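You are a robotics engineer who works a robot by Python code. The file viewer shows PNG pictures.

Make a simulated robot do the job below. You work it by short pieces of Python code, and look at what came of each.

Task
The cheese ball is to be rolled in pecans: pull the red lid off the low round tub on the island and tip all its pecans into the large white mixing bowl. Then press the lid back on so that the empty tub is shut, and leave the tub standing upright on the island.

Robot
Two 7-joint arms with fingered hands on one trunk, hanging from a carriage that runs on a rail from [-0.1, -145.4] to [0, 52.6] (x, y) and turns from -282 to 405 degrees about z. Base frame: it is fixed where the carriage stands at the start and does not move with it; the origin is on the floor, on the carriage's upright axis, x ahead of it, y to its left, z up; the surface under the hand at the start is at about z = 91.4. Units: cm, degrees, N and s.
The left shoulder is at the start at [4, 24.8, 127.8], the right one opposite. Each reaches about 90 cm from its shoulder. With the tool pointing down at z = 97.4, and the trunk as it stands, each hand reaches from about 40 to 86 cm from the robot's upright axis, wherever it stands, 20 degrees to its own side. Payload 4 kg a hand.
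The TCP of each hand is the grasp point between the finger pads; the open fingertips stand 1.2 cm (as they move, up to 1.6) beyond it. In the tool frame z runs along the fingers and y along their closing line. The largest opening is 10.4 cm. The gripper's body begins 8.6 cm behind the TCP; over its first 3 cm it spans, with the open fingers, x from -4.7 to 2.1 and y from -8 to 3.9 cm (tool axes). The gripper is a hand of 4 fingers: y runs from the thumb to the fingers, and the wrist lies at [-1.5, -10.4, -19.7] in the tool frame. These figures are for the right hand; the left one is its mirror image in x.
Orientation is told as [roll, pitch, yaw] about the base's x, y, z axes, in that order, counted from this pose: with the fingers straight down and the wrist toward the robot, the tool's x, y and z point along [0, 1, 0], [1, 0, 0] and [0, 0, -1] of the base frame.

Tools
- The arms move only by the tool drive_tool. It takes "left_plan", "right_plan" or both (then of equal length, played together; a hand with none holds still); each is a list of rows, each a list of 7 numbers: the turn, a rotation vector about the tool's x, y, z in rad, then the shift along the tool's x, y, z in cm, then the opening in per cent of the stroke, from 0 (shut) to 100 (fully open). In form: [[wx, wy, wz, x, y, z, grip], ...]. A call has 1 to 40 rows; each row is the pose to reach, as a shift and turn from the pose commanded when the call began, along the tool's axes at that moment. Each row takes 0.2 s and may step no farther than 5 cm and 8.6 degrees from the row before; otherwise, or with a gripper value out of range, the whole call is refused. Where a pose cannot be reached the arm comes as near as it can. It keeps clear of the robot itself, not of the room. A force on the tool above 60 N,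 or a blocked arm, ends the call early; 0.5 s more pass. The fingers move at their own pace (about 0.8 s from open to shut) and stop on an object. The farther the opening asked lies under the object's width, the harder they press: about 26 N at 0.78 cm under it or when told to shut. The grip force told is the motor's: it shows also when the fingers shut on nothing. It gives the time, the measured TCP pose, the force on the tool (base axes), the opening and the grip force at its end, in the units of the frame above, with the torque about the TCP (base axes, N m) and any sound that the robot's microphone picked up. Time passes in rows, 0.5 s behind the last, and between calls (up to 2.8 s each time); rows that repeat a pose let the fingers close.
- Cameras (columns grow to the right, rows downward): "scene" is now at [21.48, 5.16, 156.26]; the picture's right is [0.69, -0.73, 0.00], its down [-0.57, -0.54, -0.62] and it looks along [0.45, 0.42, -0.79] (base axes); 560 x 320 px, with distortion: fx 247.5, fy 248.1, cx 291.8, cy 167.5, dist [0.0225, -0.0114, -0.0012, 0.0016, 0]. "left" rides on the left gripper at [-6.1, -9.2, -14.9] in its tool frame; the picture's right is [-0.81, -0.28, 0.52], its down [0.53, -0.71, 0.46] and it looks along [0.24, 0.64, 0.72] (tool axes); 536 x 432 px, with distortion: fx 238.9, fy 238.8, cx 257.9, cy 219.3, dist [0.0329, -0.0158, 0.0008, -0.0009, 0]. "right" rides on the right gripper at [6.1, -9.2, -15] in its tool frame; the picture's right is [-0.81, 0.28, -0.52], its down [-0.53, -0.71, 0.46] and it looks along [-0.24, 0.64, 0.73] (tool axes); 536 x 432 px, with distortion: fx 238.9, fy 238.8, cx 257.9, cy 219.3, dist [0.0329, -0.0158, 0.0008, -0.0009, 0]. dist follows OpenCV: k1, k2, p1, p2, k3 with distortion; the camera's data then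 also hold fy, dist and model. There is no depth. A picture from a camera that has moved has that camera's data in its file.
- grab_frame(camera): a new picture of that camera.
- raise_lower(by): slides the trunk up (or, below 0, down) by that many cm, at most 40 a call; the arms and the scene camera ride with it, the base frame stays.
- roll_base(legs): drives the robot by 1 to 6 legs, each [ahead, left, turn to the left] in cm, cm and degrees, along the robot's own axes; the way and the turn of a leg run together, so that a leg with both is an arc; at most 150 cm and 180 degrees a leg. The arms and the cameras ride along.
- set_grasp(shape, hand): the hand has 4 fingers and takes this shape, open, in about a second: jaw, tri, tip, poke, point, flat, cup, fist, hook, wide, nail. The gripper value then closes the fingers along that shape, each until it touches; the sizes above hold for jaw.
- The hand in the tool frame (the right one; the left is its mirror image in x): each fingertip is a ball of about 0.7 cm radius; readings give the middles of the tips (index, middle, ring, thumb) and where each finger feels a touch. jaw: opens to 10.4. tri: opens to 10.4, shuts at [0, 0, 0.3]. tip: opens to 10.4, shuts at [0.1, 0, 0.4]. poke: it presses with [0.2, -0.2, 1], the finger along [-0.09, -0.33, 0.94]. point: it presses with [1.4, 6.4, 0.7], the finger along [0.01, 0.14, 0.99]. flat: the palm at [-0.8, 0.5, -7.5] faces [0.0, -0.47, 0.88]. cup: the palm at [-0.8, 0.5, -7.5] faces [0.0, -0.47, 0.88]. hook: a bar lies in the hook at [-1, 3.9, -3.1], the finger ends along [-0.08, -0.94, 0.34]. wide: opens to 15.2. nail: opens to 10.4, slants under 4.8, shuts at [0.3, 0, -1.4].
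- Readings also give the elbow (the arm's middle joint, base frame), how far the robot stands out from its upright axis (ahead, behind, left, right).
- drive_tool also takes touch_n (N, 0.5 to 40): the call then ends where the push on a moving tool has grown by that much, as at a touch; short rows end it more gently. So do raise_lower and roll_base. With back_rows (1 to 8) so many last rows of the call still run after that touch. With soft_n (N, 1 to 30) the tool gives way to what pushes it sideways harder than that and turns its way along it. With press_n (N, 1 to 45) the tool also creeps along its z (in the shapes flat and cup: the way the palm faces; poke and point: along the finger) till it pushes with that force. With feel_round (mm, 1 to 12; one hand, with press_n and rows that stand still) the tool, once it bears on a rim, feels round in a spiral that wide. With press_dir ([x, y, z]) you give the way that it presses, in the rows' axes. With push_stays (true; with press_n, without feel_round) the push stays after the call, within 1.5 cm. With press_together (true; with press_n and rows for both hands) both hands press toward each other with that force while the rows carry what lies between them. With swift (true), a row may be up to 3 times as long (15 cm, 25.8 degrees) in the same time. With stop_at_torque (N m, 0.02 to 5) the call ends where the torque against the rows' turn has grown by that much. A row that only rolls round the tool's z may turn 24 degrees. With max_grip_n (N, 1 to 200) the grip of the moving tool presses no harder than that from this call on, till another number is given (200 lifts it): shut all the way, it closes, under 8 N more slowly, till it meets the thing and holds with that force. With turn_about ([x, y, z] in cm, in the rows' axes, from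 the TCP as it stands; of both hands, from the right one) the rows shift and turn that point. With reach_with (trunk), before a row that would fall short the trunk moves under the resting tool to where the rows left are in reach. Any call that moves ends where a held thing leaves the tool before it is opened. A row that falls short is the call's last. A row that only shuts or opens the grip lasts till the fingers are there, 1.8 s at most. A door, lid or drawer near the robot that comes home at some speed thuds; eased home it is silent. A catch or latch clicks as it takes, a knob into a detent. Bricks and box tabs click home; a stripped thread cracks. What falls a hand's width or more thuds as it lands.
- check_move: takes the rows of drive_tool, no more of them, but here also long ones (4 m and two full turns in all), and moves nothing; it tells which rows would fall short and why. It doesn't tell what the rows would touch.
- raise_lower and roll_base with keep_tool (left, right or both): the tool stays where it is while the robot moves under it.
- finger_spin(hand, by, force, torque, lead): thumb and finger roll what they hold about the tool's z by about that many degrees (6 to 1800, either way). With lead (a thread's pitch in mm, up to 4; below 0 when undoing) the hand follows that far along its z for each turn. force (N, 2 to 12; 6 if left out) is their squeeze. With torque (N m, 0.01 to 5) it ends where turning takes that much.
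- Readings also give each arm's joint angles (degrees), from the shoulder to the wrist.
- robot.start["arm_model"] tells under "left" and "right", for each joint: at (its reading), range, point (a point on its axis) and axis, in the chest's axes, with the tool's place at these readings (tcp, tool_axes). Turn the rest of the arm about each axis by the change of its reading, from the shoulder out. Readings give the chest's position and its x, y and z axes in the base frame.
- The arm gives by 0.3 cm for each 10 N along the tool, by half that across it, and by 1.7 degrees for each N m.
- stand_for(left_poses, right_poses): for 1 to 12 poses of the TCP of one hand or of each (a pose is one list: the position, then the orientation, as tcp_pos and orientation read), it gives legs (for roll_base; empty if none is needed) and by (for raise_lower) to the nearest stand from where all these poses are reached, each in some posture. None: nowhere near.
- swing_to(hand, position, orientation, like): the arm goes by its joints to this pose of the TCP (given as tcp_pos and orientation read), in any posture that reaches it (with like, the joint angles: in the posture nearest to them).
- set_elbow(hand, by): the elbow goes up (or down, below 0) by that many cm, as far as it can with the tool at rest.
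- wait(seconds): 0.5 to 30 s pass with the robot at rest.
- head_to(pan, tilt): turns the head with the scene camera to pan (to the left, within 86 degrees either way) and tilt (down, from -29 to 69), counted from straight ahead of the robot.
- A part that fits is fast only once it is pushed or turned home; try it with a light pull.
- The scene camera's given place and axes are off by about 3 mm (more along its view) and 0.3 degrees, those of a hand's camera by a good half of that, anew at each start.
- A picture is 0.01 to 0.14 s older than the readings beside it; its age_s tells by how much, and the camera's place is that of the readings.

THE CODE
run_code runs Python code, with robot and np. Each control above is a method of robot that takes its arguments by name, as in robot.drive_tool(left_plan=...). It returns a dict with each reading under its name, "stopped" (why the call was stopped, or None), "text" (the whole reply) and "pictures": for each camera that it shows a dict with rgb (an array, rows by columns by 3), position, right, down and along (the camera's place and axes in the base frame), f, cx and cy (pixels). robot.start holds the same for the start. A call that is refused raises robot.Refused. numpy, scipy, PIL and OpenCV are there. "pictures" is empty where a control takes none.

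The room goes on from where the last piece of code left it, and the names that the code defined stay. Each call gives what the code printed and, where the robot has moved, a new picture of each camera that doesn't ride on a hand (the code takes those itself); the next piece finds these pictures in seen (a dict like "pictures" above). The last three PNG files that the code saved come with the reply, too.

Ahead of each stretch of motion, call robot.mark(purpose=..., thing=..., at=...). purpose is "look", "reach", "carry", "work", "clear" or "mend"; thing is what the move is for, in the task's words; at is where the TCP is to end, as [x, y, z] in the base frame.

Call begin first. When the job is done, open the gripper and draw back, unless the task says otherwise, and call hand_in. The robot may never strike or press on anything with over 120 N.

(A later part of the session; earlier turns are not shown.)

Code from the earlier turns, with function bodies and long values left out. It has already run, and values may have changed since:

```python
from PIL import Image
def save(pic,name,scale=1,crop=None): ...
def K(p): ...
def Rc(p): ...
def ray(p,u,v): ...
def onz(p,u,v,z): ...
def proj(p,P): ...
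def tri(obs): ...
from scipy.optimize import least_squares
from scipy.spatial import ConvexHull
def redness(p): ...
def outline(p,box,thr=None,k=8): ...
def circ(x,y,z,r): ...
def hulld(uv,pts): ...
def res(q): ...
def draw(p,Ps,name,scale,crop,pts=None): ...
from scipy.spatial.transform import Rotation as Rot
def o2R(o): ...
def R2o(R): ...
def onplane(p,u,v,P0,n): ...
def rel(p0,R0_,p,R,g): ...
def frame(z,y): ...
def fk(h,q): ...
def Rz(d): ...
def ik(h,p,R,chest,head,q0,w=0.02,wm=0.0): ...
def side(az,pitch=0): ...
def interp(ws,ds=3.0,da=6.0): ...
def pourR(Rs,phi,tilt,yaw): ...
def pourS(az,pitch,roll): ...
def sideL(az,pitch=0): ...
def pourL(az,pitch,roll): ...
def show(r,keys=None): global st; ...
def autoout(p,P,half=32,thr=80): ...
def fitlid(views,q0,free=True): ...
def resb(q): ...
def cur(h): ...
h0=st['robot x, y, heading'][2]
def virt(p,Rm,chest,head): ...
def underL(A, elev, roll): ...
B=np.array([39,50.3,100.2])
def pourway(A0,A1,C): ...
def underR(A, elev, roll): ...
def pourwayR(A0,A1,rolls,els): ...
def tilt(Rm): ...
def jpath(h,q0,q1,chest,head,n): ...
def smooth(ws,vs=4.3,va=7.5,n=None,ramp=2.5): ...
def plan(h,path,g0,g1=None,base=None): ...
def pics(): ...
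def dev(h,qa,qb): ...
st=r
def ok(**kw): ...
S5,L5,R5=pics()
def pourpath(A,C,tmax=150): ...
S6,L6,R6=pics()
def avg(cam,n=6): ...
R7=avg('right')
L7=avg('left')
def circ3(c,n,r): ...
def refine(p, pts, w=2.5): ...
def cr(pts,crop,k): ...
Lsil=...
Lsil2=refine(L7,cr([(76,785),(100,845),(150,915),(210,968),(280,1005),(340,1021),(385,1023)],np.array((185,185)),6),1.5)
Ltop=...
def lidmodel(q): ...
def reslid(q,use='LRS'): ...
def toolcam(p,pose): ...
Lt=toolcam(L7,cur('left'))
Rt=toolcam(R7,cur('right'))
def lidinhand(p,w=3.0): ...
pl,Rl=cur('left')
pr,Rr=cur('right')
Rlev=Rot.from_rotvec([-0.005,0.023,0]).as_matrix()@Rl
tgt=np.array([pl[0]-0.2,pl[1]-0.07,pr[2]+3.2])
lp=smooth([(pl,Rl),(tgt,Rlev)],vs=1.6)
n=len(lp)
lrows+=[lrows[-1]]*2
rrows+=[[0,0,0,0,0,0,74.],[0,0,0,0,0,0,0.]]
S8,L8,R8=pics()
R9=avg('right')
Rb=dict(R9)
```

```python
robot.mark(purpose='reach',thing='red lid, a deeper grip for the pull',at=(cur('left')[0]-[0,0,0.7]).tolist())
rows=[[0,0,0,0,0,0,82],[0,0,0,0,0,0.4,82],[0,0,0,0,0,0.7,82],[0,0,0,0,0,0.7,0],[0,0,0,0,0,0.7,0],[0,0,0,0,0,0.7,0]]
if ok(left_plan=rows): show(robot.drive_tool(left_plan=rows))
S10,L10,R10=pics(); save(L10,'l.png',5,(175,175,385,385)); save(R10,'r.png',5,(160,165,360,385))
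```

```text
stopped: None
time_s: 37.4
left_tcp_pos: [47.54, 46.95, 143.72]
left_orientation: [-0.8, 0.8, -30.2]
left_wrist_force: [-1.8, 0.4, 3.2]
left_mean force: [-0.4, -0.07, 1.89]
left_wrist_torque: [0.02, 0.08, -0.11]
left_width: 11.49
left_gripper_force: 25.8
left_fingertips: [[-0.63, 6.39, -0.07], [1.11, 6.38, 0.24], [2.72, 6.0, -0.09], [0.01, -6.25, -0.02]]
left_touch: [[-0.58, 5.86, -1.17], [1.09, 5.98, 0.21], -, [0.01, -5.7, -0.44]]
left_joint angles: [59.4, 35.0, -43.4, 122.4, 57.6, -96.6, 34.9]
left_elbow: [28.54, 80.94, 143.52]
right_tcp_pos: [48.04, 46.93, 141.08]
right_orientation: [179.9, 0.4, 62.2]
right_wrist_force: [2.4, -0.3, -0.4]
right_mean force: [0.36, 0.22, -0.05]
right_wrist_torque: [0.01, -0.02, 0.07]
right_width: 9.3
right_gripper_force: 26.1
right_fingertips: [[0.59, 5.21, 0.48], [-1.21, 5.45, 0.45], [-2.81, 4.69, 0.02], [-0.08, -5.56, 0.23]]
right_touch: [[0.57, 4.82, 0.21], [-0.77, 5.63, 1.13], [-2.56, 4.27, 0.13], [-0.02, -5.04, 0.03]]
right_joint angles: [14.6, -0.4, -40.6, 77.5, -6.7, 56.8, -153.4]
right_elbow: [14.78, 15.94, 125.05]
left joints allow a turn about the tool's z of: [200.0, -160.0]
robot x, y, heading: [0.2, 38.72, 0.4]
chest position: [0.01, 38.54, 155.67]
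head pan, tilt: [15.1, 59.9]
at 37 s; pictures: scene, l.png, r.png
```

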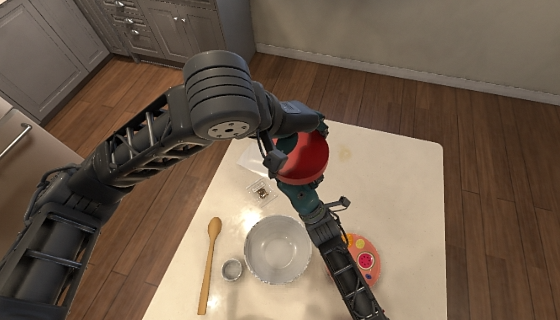

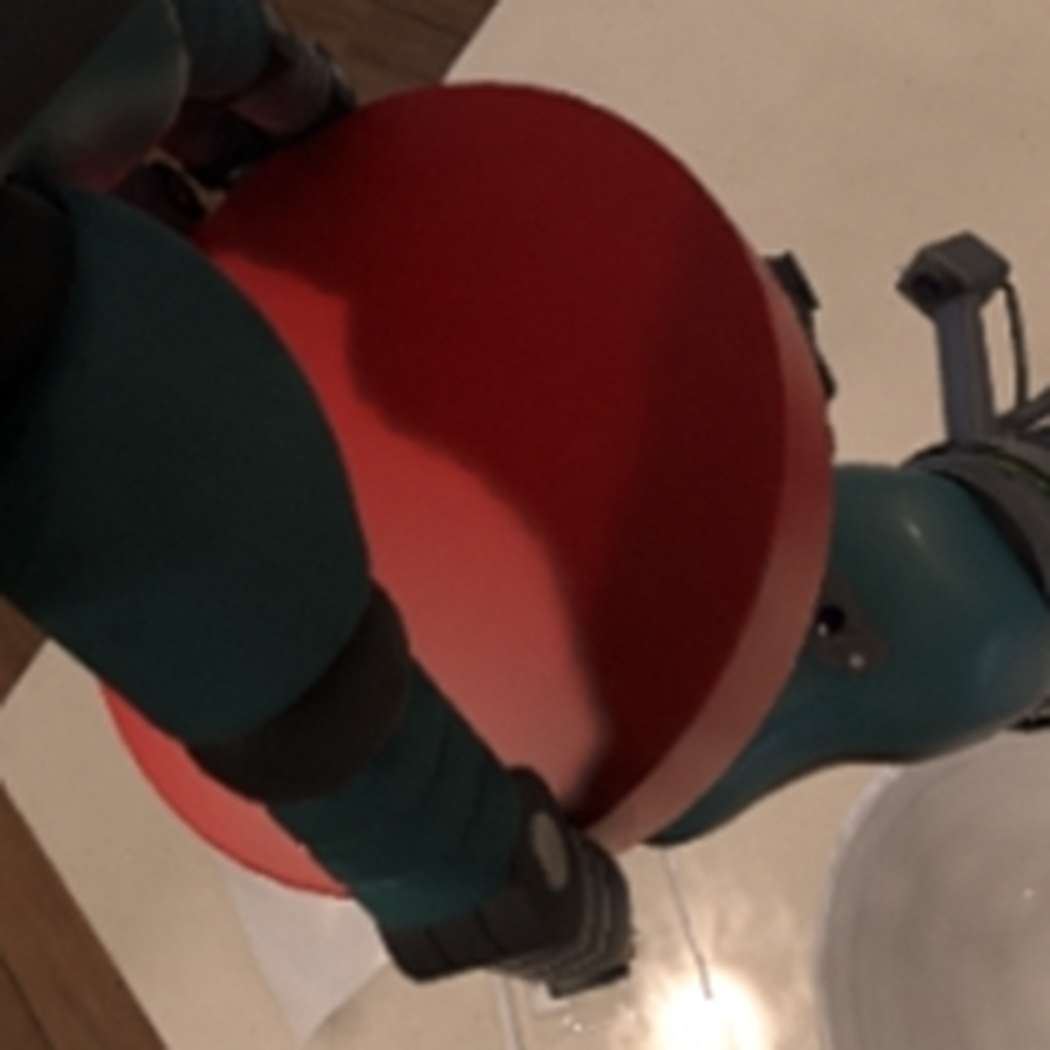

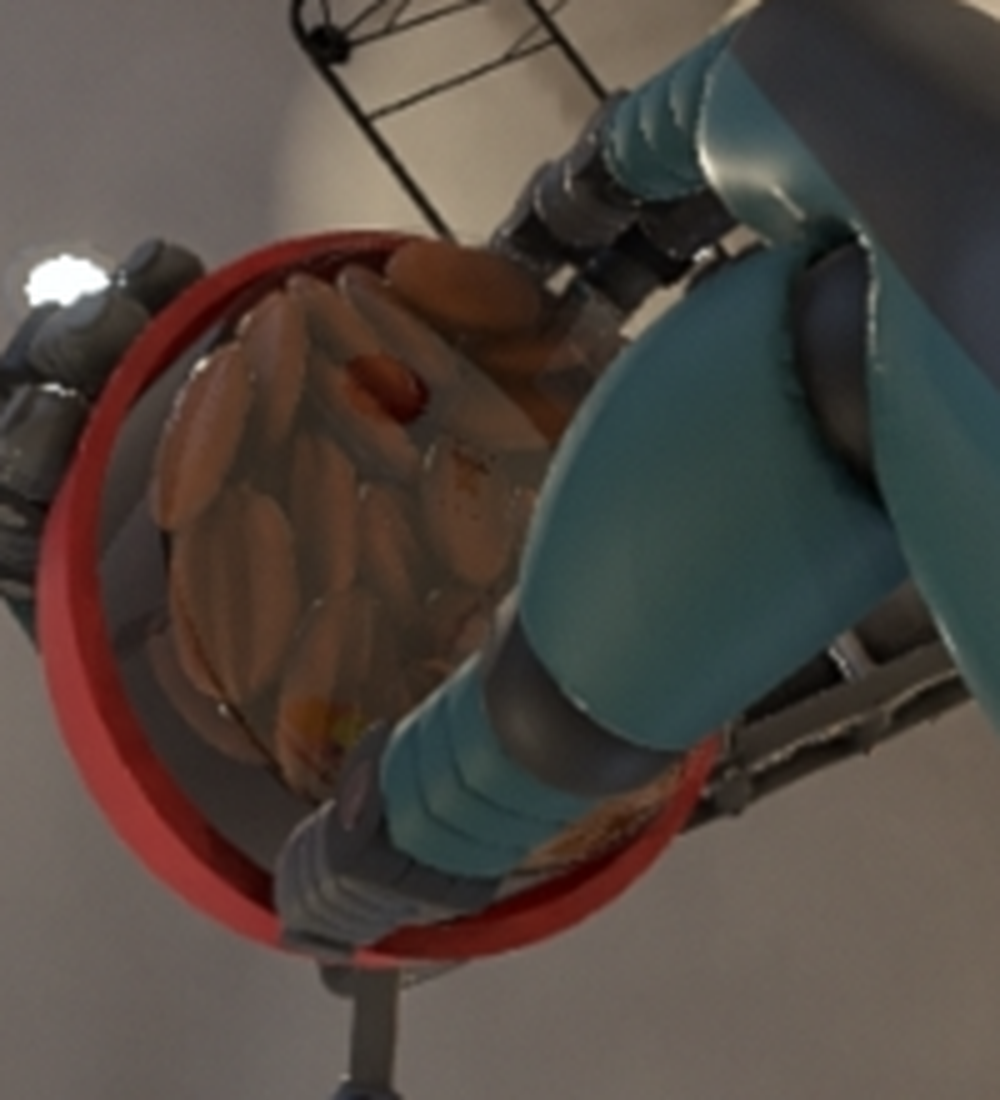

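```python
from scipy.ndimage import map_coordinates
def snap(p,pts,nrm,w):
    a=p['rgb'].astype(float); red=(a[...,0]-a[...,1])/(a[...,0]+a[...,1]+10); lum=a[...,1]
    s=np.linspace(-w,w,int(w*10)+1); out=[];good=[]
    for q_,n_ in zip(pts,nrm):
        xy=q_+np.outer(s,n_); v=map_coordinates(red,[xy[:,1],xy[:,0]],order=1)
        g=np.gradient(map_coordinates(a[...,0]-a[...,1],[xy[:,1],xy[:,0]],order=3)); g2=np.abs(np.gradient(map_coordinates(lum,[xy[:,1],xy[:,0]],order=3)))
        i=np.argmax((-g+0.7*g2)[2:-2])+2; out.append(xy[i]); good.append(v[max(0,i-10)]-v[min(len(s)-1,i+10)]>0.12)
    return np.array(out),np.array(good)
RL,DL=5.8,2.3
def lidc(q,sgn):
    n=np.array([q[3],q[4],1.]);n/=np.linalg.norm(n); return circ3(q[:3],n,RL),circ3(q[:3]+sgn*n*DL,n,RL)
def fitsil(p,cam,q0,sgn,mask,ws=(7,4,2,1.5)):
    q=np.array(q0,float)
    for w in ws:
        uv=proj(cam,np.r_[lidc(q,sgn)]); h=ConvexHull(uv); pts=uv[h.vertices]; t=np.roll(pts,-1,0)-np.roll(pts,1,0); nrm=np.c_[t[:,1],-t[:,0]]; nrm/=np.linalg.norm(nrm,axis=1)[:,None]
        m=mask(pts); e,g=snap(p,pts[m],nrm[m],w); e=e[g]
        f=least_squares(lambda x:np.r_[hulld(proj(cam,np.r_[lidc(x,sgn)]),e),x[3:]*1.0],q,loss='soft_l1',f_scale=.3); q=f.x
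    return q,e,f.fun.std()
mL=lambda u:((u[:,0]>252)&(u[:,1]<342)&~((u[:,0]<300)&(u[:,1]>260)))|((u[:,0]<243)&(u[:,1]>318))
mR=lambda u:((u[:,0]<238)&(u[:,1]<290))|((u[:,0]<212)&(u[:,1]>=290))|((u[:,0]>262)&(u[:,1]>322))
L10=avg('left');R10=avg('right')
for nm,p in (('L5',L5),('L8',L8),('L10',L10)):
    q,e,s=fitsil(p,Lt,[.45,0,-.4 if nm!='L10' else -1.1,0,0],1,mL); print(nm,q[:3],np.degrees(q[3:]),round(s,2),len(e))
qL10=q; draw(dict(Lt,rgb=L10['rgb']),lidc(q,1),'l.png',5,(175,175,385,385),e)
for nm,p in (('R8',R8),('R9',R9),('R10',R10)):
    q,e,s=fitsil(p,Rt,[-.4,0,3.3,0,0],-1,mR); print(nm,q[:3],np.degrees(q[3:]),round(s,2),len(e))
qR10=q; draw(dict(Rt,rgb=R10['rgb']),lidc(q,-1),'r.png',5,(160,165,360,385),e)
pl,Rl=cur('left'); pr,Rr=cur('right')
print('world L',pl+Rl@qL10[:3],np.degrees(-Rl@np.r_[qL10[3:],1])[:2]); print('world R',pr+Rr@qR10[:3],np.degrees(Rr@np.r_[qR10[3:],1])[:2])
```

```text
L5 [ 0.51  0.04 -0.55] [0.12 0.15] 0.22 68
L8 [ 0.48 -0.03 -0.3 ] [-0.17  2.36] 0.15 60
L10 [ 0.2  -0.11 -1.06] [-0.82  4.65] 0.21 59
R8 [-0.56  0.03  3.66] [-3.15  3.05] 0.31 62
R9 [-0.59  0.01  3.77] [-3.3   3.66] 0.26 64
R10 [-0.67 -0.13  3.8 ] [-4.63  2.42] 0.31 65
world L [ 47.57  47.19 144.78] [-2.51  3.33]
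world R [ 47.39  47.15 144.88] [-2.87  4.7 ]
at 37 s; pictures: l.png, r.png
```

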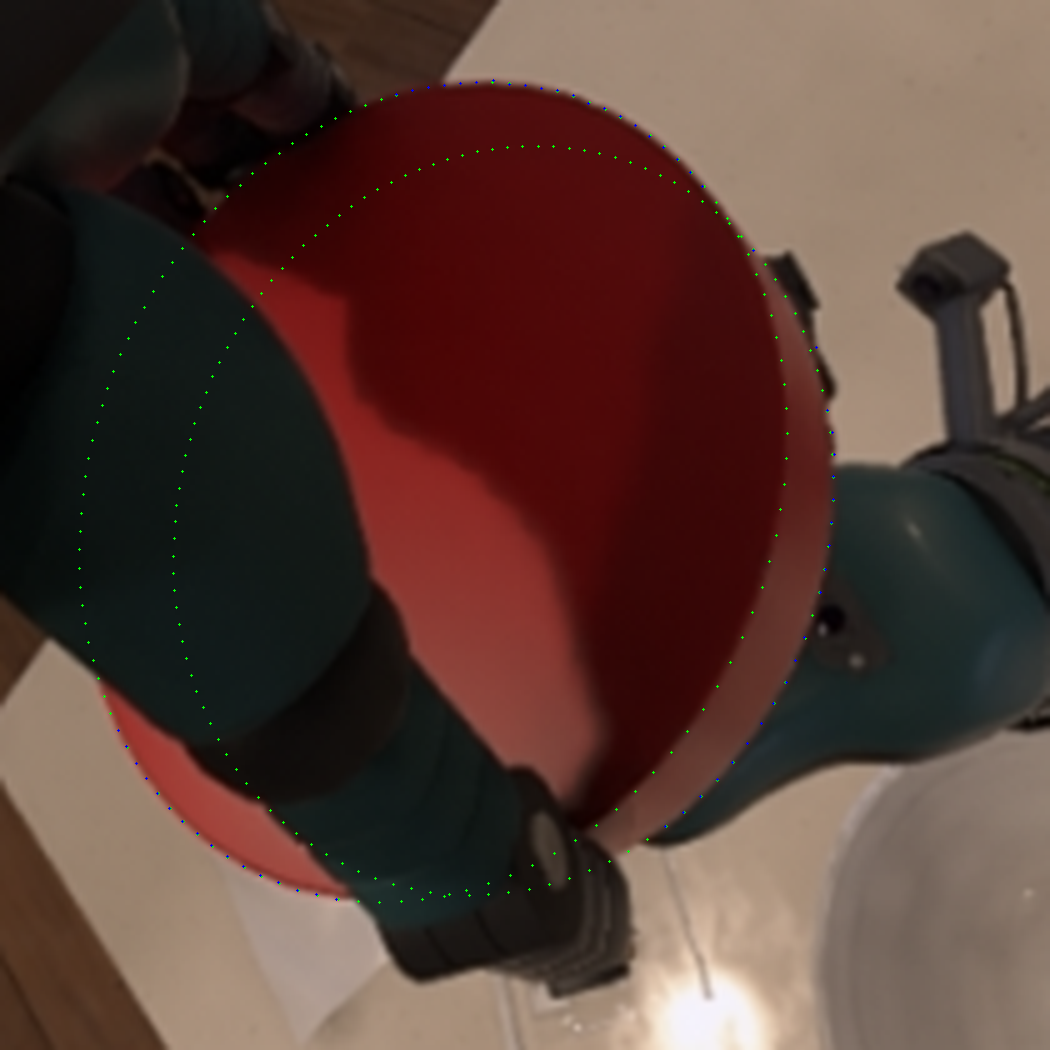

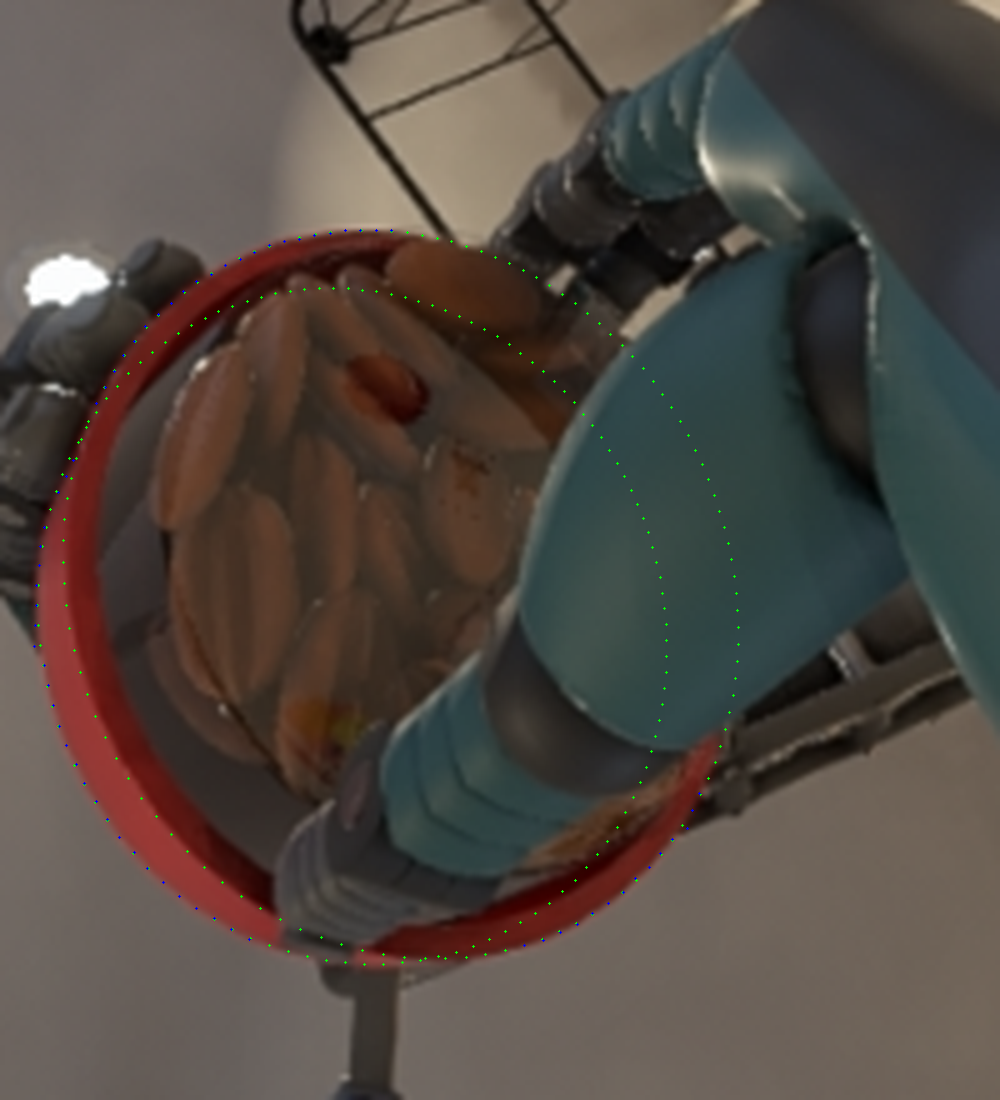

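```python
ref=dict(left=cur('left'),right=cur('right'),qL=qL10.copy(),qR=qR10.copy(),st=st)
nax=np.array([-0.045,0.062,1]);nax/=np.linalg.norm(nax)
ds=np.r_[np.arange(1,11)*0.15,1.75,2.05,2.4,2.8,3.3,3.8,4.2]
rows=[[0,0,0]+(Rl.T@nax*d).tolist()+[0] for d in ds]
if ok(left_plan=rows):
    robot.mark(purpose='work',thing='red lid, pulled off the tub',at=(pl+nax*4.2).tolist())
    show(robot.drive_tool(left_plan=rows,touch_n=13))
S11,L11,R11=pics(); save(L11,'l.png',5,(175,175,385,385)); save(R11,'r.png',5,(150,165,360,385))
```

```text
stopped: stopped in row 17 (left hand): the held thing left the tool; the commanded pose is now the measured one
time_s: 41.4
left_tcp_pos: [47.51, 47.1, 147.8]
left_orientation: [-0.8, 0.0, -30.2]
left_wrist_force: [0.0, 0.1, 1.0]
left_wrist_torque: [-0.02, 0.02, 0.0]
left_width: 3.33
left_gripper_force: 4.9
left_fingertips: [[-0.52, 2.29, 0.28], [1.08, 2.18, 0.31], [2.68, 5.01, -0.01], [-0.01, -1.65, 0.1]]
left_touch: [-, [0.62, 2.01, 1.11], -, -]
left_joint angles: [64.0, 33.2, -41.2, 120.9, 60.8, -100.2, 35.3]
left_elbow: [30.26, 79.64, 145.31]
right_tcp_pos: [47.9, 47.02, 140.72]
right_orientation: [179.3, 0.7, 62.2]
right_wrist_force: [-0.7, 0.0, -2.1]
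right_wrist_torque: [0.0, -0.04, 0.01]
right_width: 9.27
right_gripper_force: 26.1
right_fingertips: [[0.71, 4.18, 0.64], [-1.33, 5.45, 0.4], [-2.87, 5.14, 0.05], [0.04, -5.14, 0.46]]
right_touch: [[0.34, 4.63, 1.07], [-1.22, 5.01, 0.36], [-2.77, 4.8, 0.16], [-0.01, -4.84, 0.05]]
right_joint angles: [14.6, -0.2, -40.8, 77.6, -7.1, 56.7, -153.5]
right_elbow: [14.71, 15.87, 124.95]
left joints allow a turn about the tool's z of: [190.0, -160.0]
robot x, y, heading: [0.2, 38.72, 0.4]
chest position: [0.01, 38.54, 155.67]
head pan, tilt: [15.1, 59.9]
heard: pop
stopped in row 17 (left hand): the held thing left the tool; the commanded pose is now the measured one
at 42 s; pictures: scene, l.png, r.png
```

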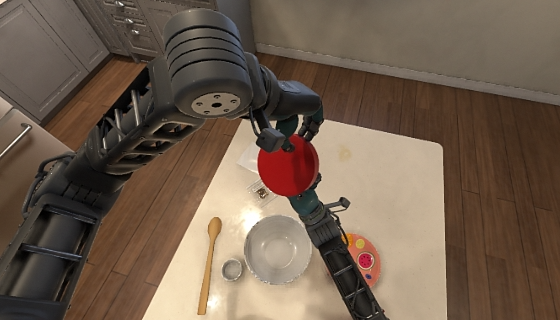

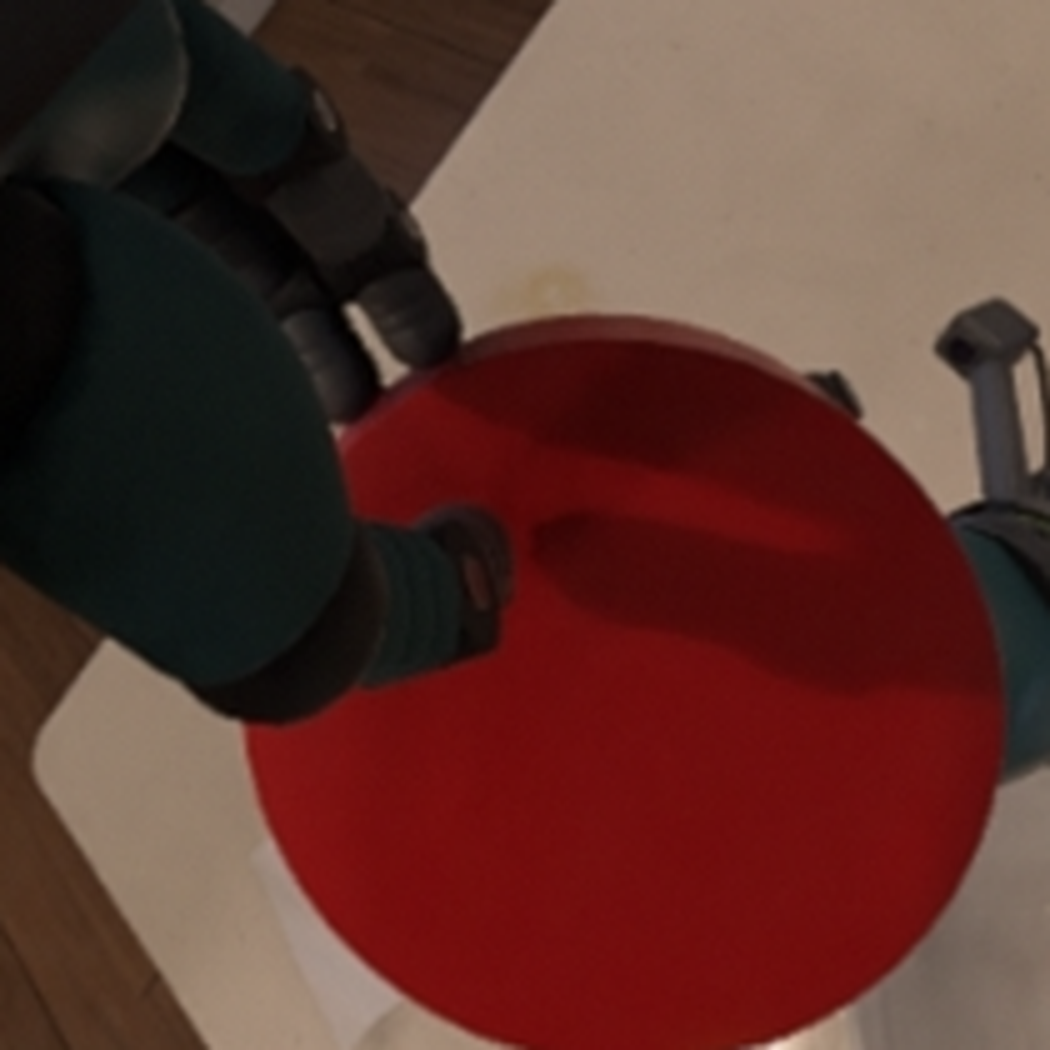

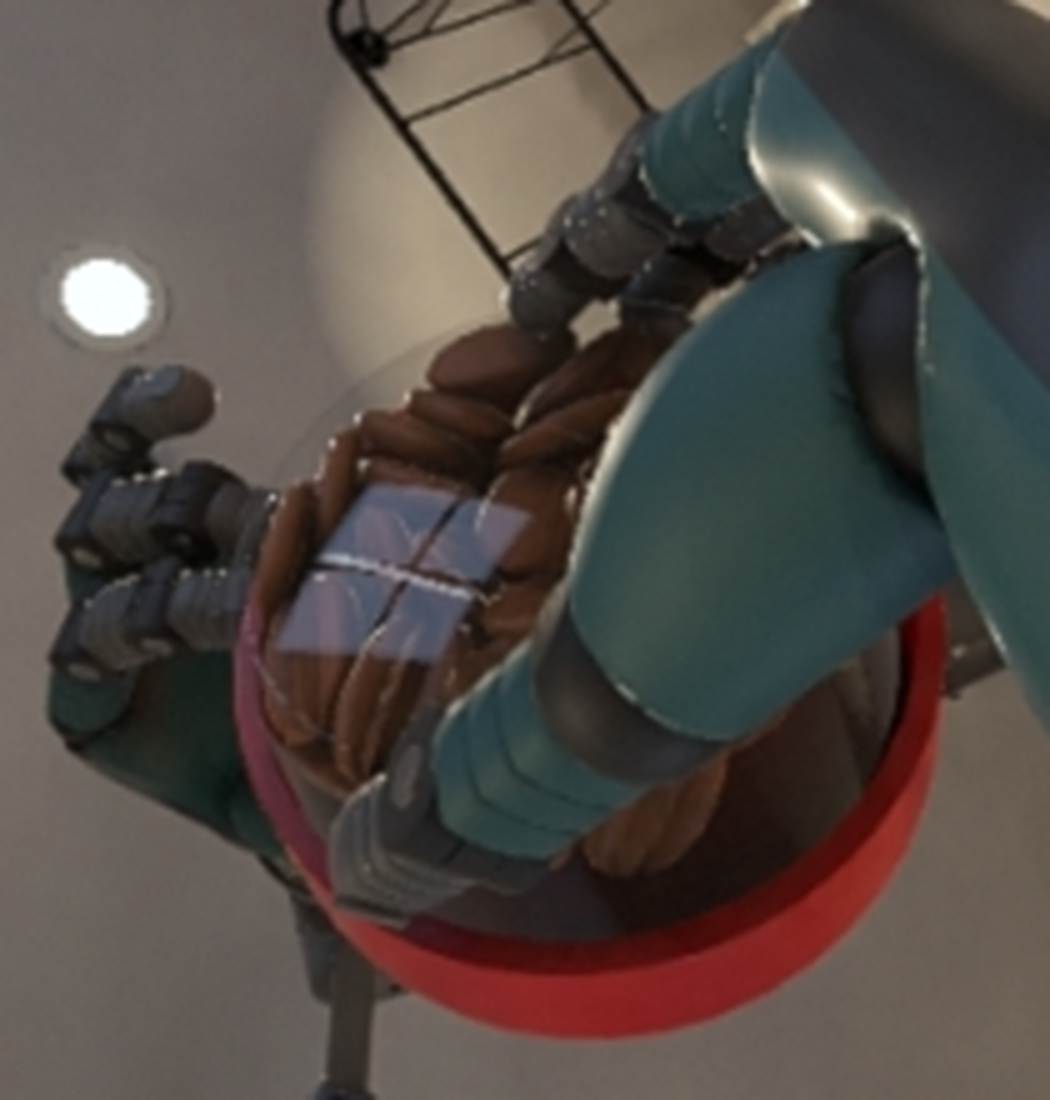

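```python
S12=avg('scene',4);L12=avg('left',4);R12=avg('right',4)
def enh(p,g=2.0,o=15): d=dict(p); d['rgb']=np.clip((p['rgb'].astype(float)-o)*g,0,255).astype(np.uint8); return d
save(enh(R12),'r.png',6,(150,195,360,385)); save(enh(L12,1.8,5),'l.png',5,(190,185,410,410)); save(S12,'s.png',9,(235,105,365,220))
print(np.abs(R12['rgb'].astype(float)-R11['rgb'])[195:385,150:360].mean(),np.abs(L12['rgb'].astype(float)-L11['rgb'])[185:410,190:410].mean())
```

```text
3.008111946532999 2.256666666666667
at 46 s; pictures: r.png, l.png, s.png
```

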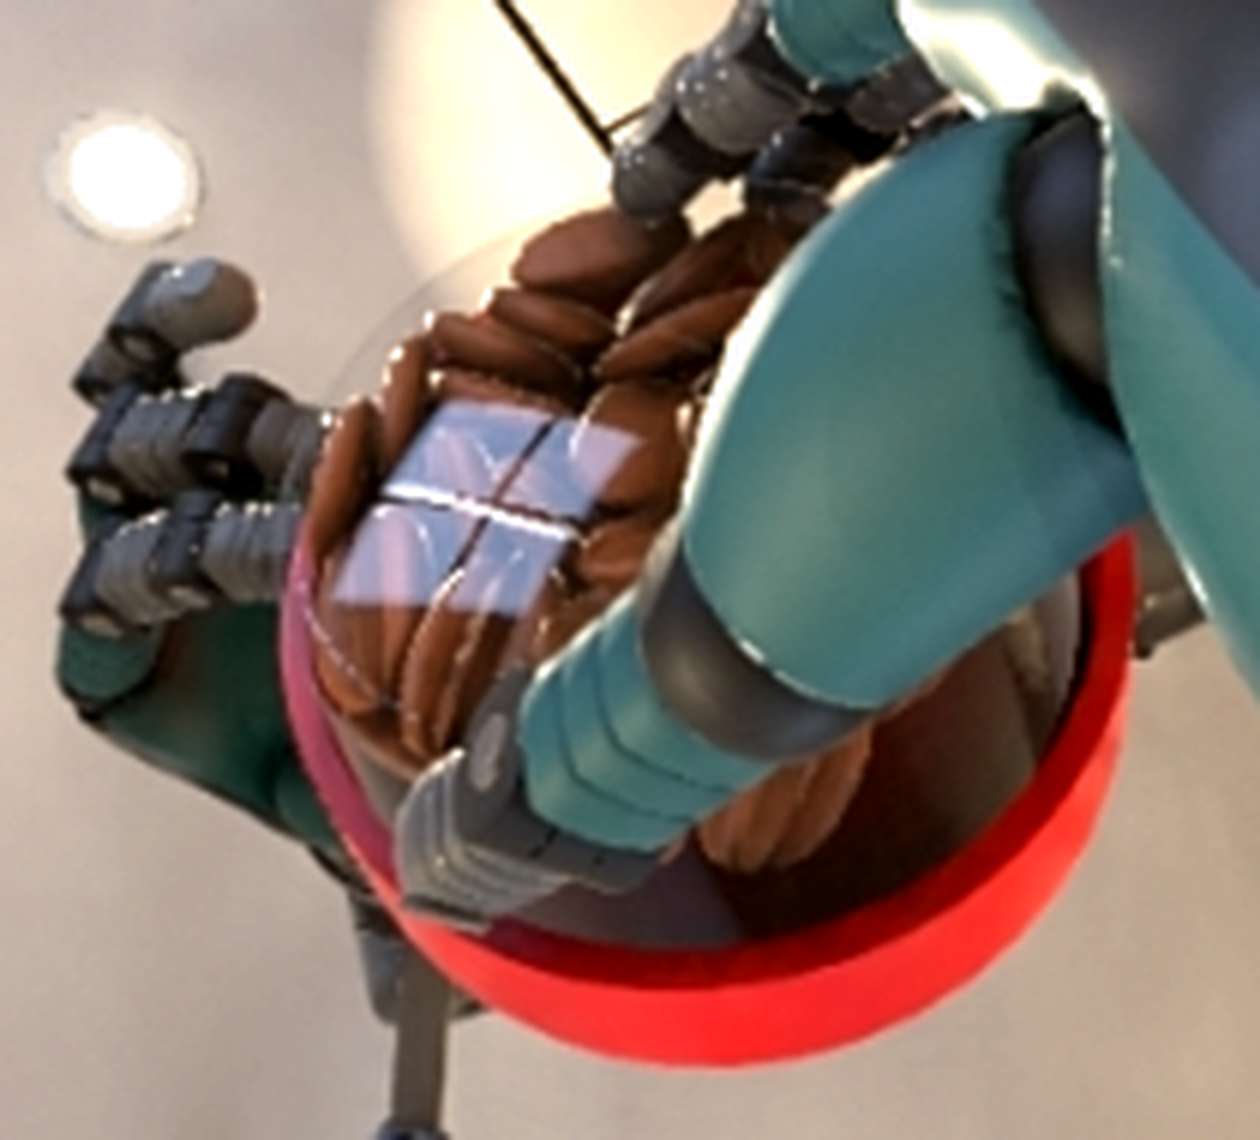

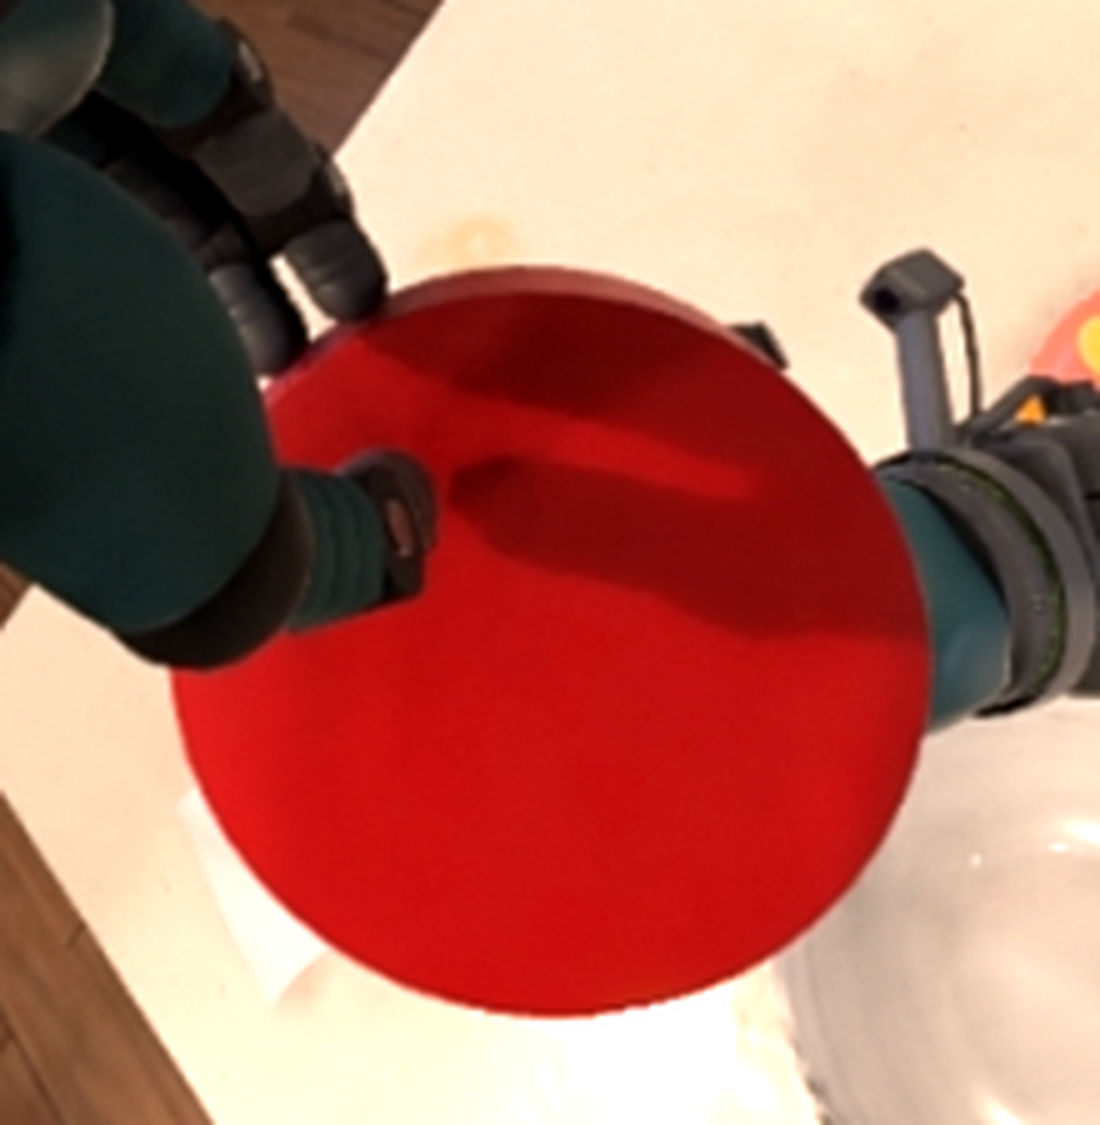

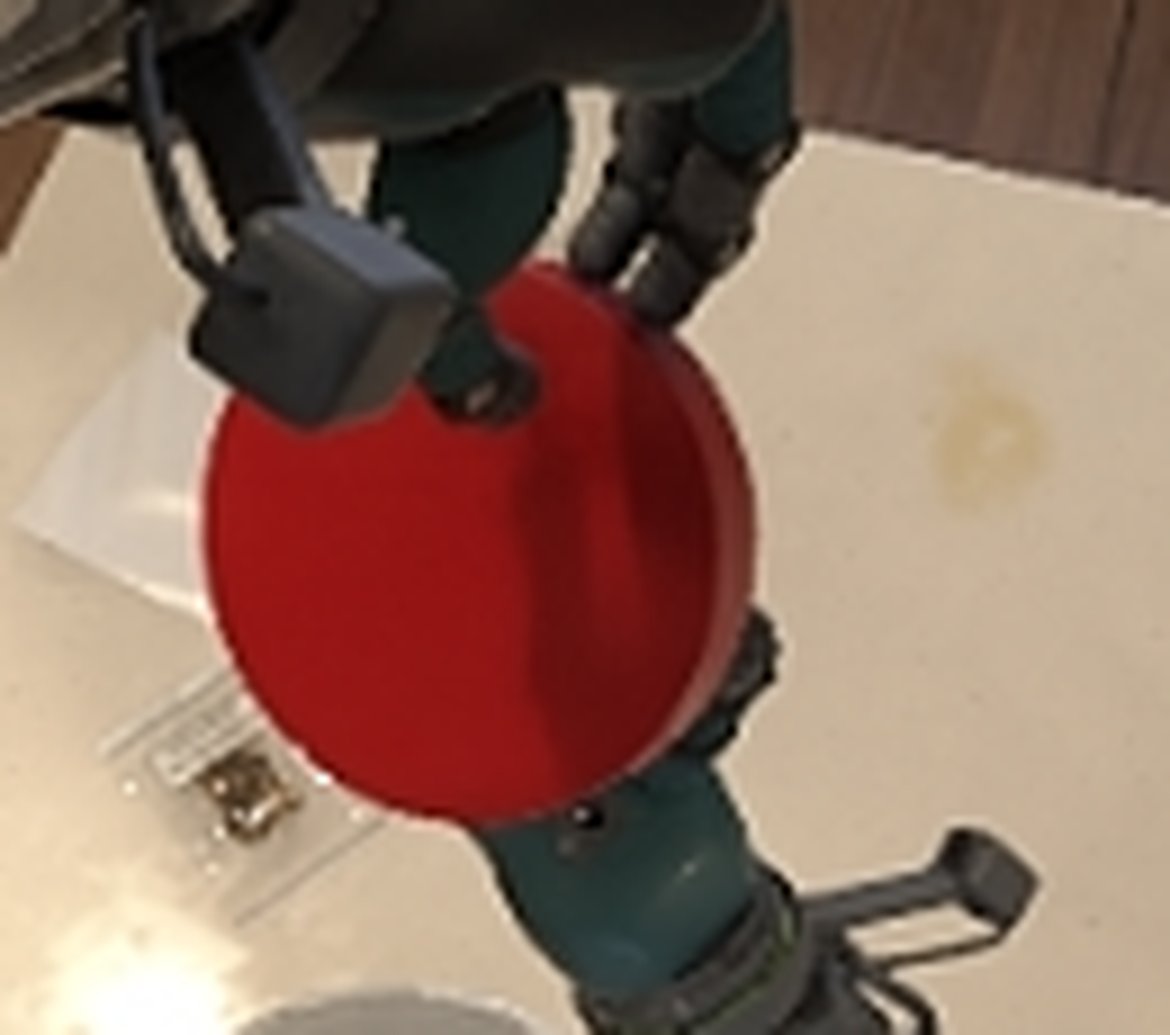

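```python
pl,Rl=cur('left'); pr,Rr=cur('right')
Ls=refine(L12,cr([(410,293),(470,272),(540,265),(610,275),(680,303),(725,330),(800,385),(860,455),(905,540),(930,630),(930,730),(900,820),(840,900),(760,965),(670,1003),(570,1018),(460,1005),(360,963),(275,895),(215,815),(180,730),(173,685)],np.array((190,185)),5),1.5)
Lt2=refine(L12,cr([(400,312),(450,297),(510,290),(570,292),(630,303),(690,325)],np.array((190,185)),5),1.0)
Rs_=refine(R12,cr([(290,560),(280,630),(292,710),(325,795),(370,875),(450,975),(530,1030),(620,1060),(720,1068),(820,1052),(920,1010),(1010,935),(1080,840),(1120,740),(1135,640),(1137,560)],np.array((150,195)),6),1.2)
Ss=refine(S12,cr([(225,415),(205,490),(205,570),(230,655),(275,730),(340,787),(410,818),(490,828),(570,808),(640,770),(700,710),(742,630),(758,540),(745,450),(710,375)],np.array((235,105)),9),1.2)
def lm(q):
    n=np.array([np.sin(q[3])*np.cos(q[4]),np.sin(q[3])*np.sin(q[4]),np.cos(q[3])]); return circ3(q[:3],n,RL),circ3(q[:3]-n*DL,n,RL),n
def rl(q,use):
    T,Bm,n=lm(q);P=np.r_[T,Bm];r=[]
    if 'L' in use: r+=[hulld(proj(L12,P),Ls),hulld(proj(L12,T),Lt2)]
    if 'R' in use: r+=[hulld(proj(R12,P),Rs_)]
    if 'S' in use: r+=[hulld(proj(S12,P),Ss)*.5]
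    return np.concatenate(r)
for use in ('L','R','LR','LRS'):
    f=least_squares(rl,[45,48,144,.7,2.7],args=(use,)); q=f.x; T,Bm,n=lm(q)
    print(use,q[:3],np.degrees(q[3:]),f.fun.std().round(2),'in right tool',Rr.T@(q[:3]-pr),Rr.T@n)
    if use=='LR': q12=q
T,Bm,n=lm(q12)
foot=refine(R12,cr([(520,225),(450,262),(385,320),(335,395),(308,470),(300,550),(313,625),(350,680),(385,707)],np.array((150,195)),6),0.8)
foot=cr([(560,210),(450,262),(385,320),(335,395),(308,470),(313,625),(350,680),(385,707)],np.array((150,195)),6)
draw(enh(R12),[T,Bm,circ3(q12[:3]-n*4.35,n,5.05)],'r.png',6,(150,195,360,385),foot)
print('left tips',np.array(st['left_fingertips'])@Rl.T+pl); print('right tips',np.array(st['right_fingertips'])@Rr.T+pr)
for t in st['right_touch']:
    v=pr+Rr@np.array(t)-q12[:3]; print('touch: depth under lid top',-v@n,'radius',np.linalg.norm(v-n*(v@n)))
```

```text
L [ 44.63  48.64 144.2 ] [ 43.74 158.92] 0.18 in right tool [-3.6  -0.13  3.52] [-0.68 -0.09  0.73]
R [ 44.46  48.78 143.87] [ 44.77 160.46] 0.23 in right tool [-3.83 -0.09  3.19] [-0.69 -0.11  0.72]
LR [ 44.6   48.61 143.84] [ 44.17 162.29] 1.37 in right tool [-3.62 -0.17  3.17] [-0.68 -0.13  0.72]
LRS [ 44.61  48.59 143.82] [ 44.15 162.52] 1.34 in right tool [-3.61 -0.18  3.14] [-0.68 -0.13  0.72]
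left tips [[ 49.23  45.5  147.53]
 [ 49.94  46.93 147.47]
 [ 53.19  46.9  147.77]
 [ 46.08  47.92 147.7 ]]
right tips [[ 50.47  50.4  141.32]
 [ 49.26  52.47 141.04]
 [ 47.76  52.91 140.67]
 [ 45.54  42.46 141.24]]
touch: depth under lid top 4.82664307510623 radius 4.449855869569133
touch: depth under lid top 4.333867714382189 radius 4.655594430968313
touch: depth under lid top 3.401432363548819 radius 4.784147596276649
touch: depth under lid top 4.089184068973574 radius 5.27475082115973
at 46 s; pictures: r.png
```

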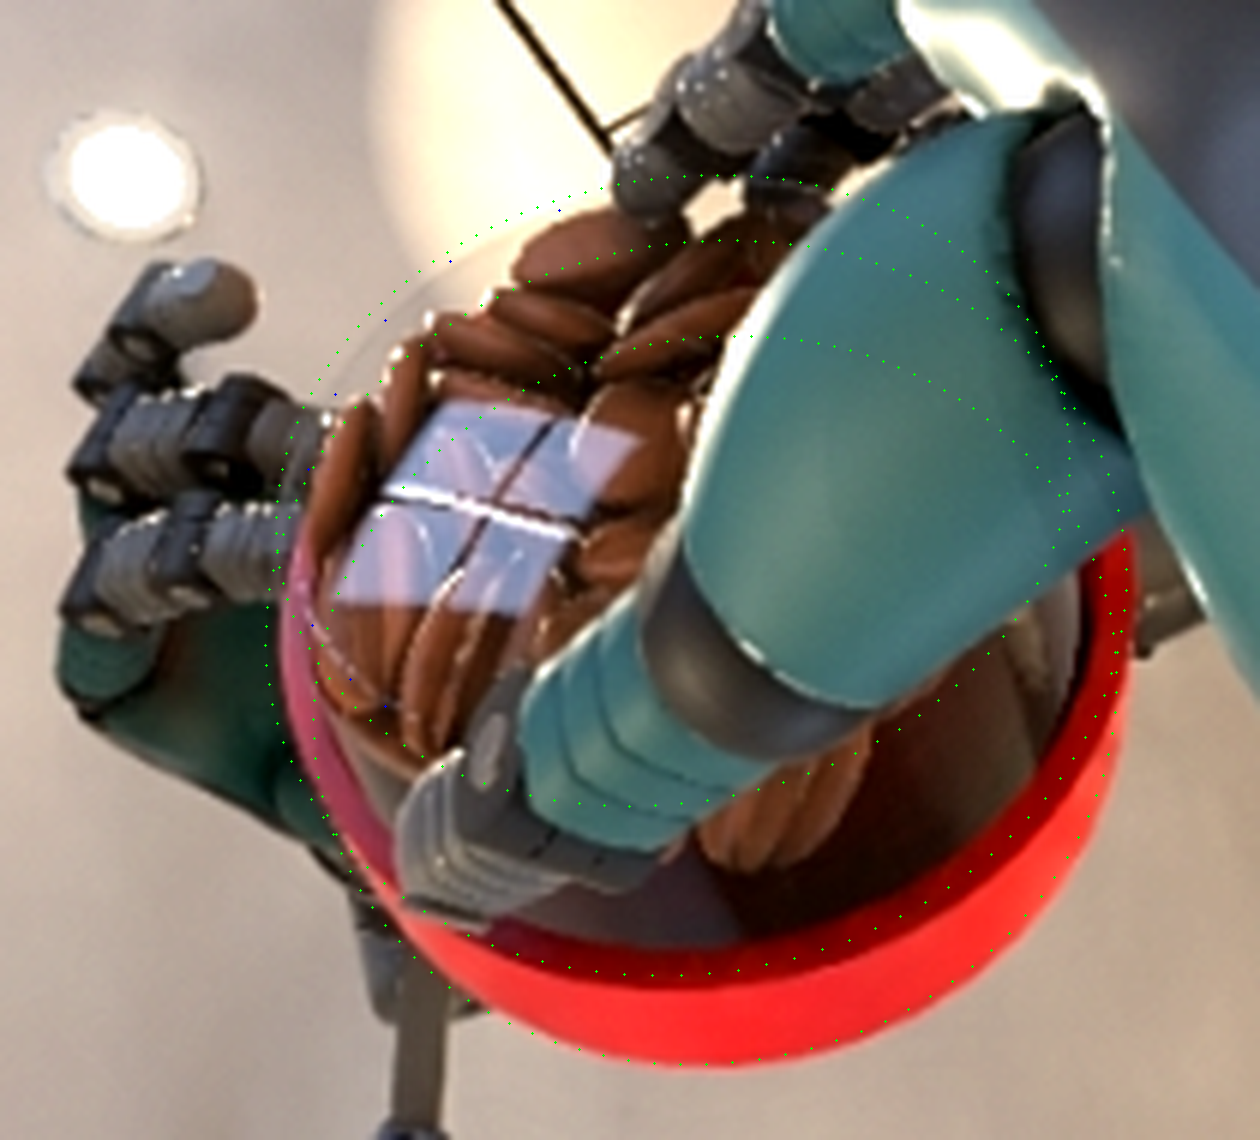

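```python
nt=np.array([-0.685,-0.105,0.722]);nt/=np.linalg.norm(nt)
ltop_t=np.array([-3.7,-0.1,3.25])          # lid top centre in right tool
ctub_t=ltop_t-nt*2.5
a7=np.array([0,.6,.8])
def upright(A):
    # right tool orientation with the tub upright and joint 7's axis at azimuth A
    h_=a7-nt*(a7@nt);h_/=np.linalg.norm(h_); e=np.array([np.cos(np.radians(A)),np.sin(np.radians(A)),0])
    return np.c_[e,np.cross([0,0,1.],e),[0,0,1.]]@np.c_[h_,np.cross(nt,h_),nt].T
def tipped(A,D,t):
    ax=np.array([-np.sin(np.radians(D)),np.cos(np.radians(D)),0]); return Rot.from_rotvec(ax*np.radians(t)).as_matrix()@upright(A)
def at(c,Rm): return (np.array(c,float)-Rm@ctub_t,Rm)
c_now=pr+Rr@ctub_t; print(c_now)
c0=np.array(st['chest position']); qR=np.array(st['right_joint angles'])
def pour2(A0,A,D,C,tmax=150):
    ws=[at(C,upright(A0))]; e=np.array([np.cos(np.radians(D)),np.sin(np.radians(D)),0])
    for t,z,back,s in ((15,126,2,.6),(35,114,4,1),(60,109.5,5,1),(90,108,4.5,1),(120,107.5,3,1),(tmax,107.5,1,1)):
        dA=(A0-A)*(1-s); ws.append(at(np.array([B[0],B[1],z])-e*back,tipped(A+dA,D+dA,t)))
    return ws
straw=np.array([29.15,18.6,111.2])
for A0,A,D in ((55,50,50),(55,50,80),(55,55,100),(55,50,20),(45,40,70)):
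    C=np.array([46,48,142.]); lev=smooth([(pr,Rr),at(C,upright(A0))],n=4,ramp=.5)
    ws=pour2(A0,A,D,C); pp=smooth(ws,n=17,ramp=.5)
    q=qR.copy(); print('---',A0,A,D)
    for i,(p,Rm) in enumerate(lev+pp):
        q,e,pts=ik('right',p,Rm,c0,h0,q,wm=0.05)
        if i in (3,9,14,20): print(q.round(),round(e,1),'elbow',pts[3].round(),'wrist',pts[5].round(),'cam',(p+Rm@[6.1,-9.2,-15]).round())
    print('wrist-straw',min(np.linalg.norm(p+Rm@[-1.5,-10.4,-19.7]-straw) for p,Rm in pp).round(1),'cam-straw',min(np.linalg.norm(p+Rm@[6.1,-9.2,-15]-straw) for p,Rm in pp).round(1))
    print(robot.check_move(right_plan=[rel(pr,Rr,p,Rm,0) for p,Rm in lev+pp+pp[-2::-1]+ws[:1]])['text'].split('\n')[0])
```

```text
[ 46.21  48.11 142.14]
--- 55 50 50
[   8.   15.  -49.  107.    8.   21. -118.] 0.0 elbow [ 11.   8. 124.] wrist [ 33.  35. 128.] cam [ 42.  36. 126.]
[ -17.   18.  -47.  101.   -2.    4. -126.] 0.0 elbow [ -3.   6. 125.] wrist [ 19.  31. 114.] cam [ 26.  30. 108.]
[  -3.   13.  -53.  112.    2.  -69. -122.] 0.0 elbow [  4.   9. 123.] wrist [ 24.  38. 126.] cam [ 28.  32. 120.]
[  40.  -21.  -65.   50.   35. -115. -114.] 0.0 elbow [ 24.  28. 134.] wrist [ 42.  58. 129.] cam [ 42.  49. 128.]
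wrist-straw 16.4 cam-straw 11.2
every row is in reach
--- 55 50 80
[   8.   15.  -49.  107.    8.   21. -118.] 0.0 elbow [ 11.   8. 124.] wrist [ 33.  35. 128.] cam [ 42.  36. 126.]
[  -8.   23.  -50.   94.   -9.   13. -130.] 0.0 elbow [  2.   3. 125.] wrist [ 23.  28. 111.] cam [ 31.  27. 108.]
[  10.   27.  -68.  111.   -5.  -54. -138.] 0.0 elbow [ 11.   1. 126.] wrist [ 24.  34. 123.] cam [ 32.  30. 120.]
[  34.   -9.  -84.   77.    7. -114. -152.] 0.0 elbow [ 22.  22. 130.] wrist [ 28.  57. 127.] cam [ 36.  52. 128.]
wrist-straw 11.1 cam-straw 7.8
every row is in reach
--- 55 55 100
[   8.   15.  -49.  107.    8.   21. -118.] 0.0 elbow [ 11.   8. 124.] wrist [ 33.  35. 128.] cam [ 42.  36. 126.]
[   3.   25.  -55.   85.  -12.   25. -128.] 0.0 elbow [  7.   2. 125.] wrist [ 28.  26. 109.] cam [ 37.  26. 107.]
[  28.   36.  -85.  105.   -9.  -32. -137.] 0.0 elbow [ 18.  -3. 131.] wrist [ 27.  29. 119.] cam [ 36.  29. 119.]
[  47.    4. -103.   95.    8.  -99. -161.] 0.0 elbow [ 28.  15. 133.] wrist [ 24.  49. 125.] cam [ 33.  49. 127.]
wrist-straw 6.6 cam-straw 10.1
every row is in reach
--- 55 50 20
[   8.   15.  -49.  107.    8.   21. -118.] 0.0 elbow [ 11.   8. 124.] wrist [ 33.  35. 128.] cam [ 42.  36. 126.]
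[ -22.   11.  -45.   98.    6.   11. -123.] 0.0 elbow [ -6.  10. 125.] wrist [ 16.  35. 113.] cam [ 22.  35. 106.]
[ -19.    1.  -41.  112.    5.  -58. -104.] 0.0 elbow [ -4.  15. 124.] wrist [ 23.  38. 125.] cam [ 22.  35. 117.]
[  27.  -15.  -37.   63.   39. -106.  -79.] 0.0 elbow [ 21.  24. 129.] wrist [ 48.  46. 129.] cam [ 41.  42. 126.]
wrist-straw 19.9 cam-straw 18.1
right hand would fall short: row 20, 23 (row 20: the arm would meet the robot's body; short by 0.6 cm and 210.0 degrees; another posture of the arm reaches the last pose; with reach_with the robot looks for a place from which the rows are in reach)
--- 45 40 70
[  -0.    6.  -44.  107.    6.   19. -129.] 0.0 elbow [  6.  12. 123.] wrist [ 31.  37. 128.] cam [ 40.  37. 126.]
[ -20.   12.  -40.   95.  -11.   12. -140.] 0.0 elbow [ -4.   9. 125.] wrist [ 19.  31. 111.] cam [ 27.  29. 108.]
[  -9.   15.  -53.  110.  -18.  -56. -145.] 0.0 elbow [  1.   8. 124.] wrist [ 21.  37. 123.] cam [ 29.  32. 120.]
[  18.  -18.  -64.   71.  -22. -115. -161.] 0.0 elbow [ 15.  26. 127.] wrist [ 29.  58. 127.] cam [ 36.  53. 128.]
wrist-straw 15.8 cam-straw 9.5
every row is in reach
at 55 s; pictures: scene
```

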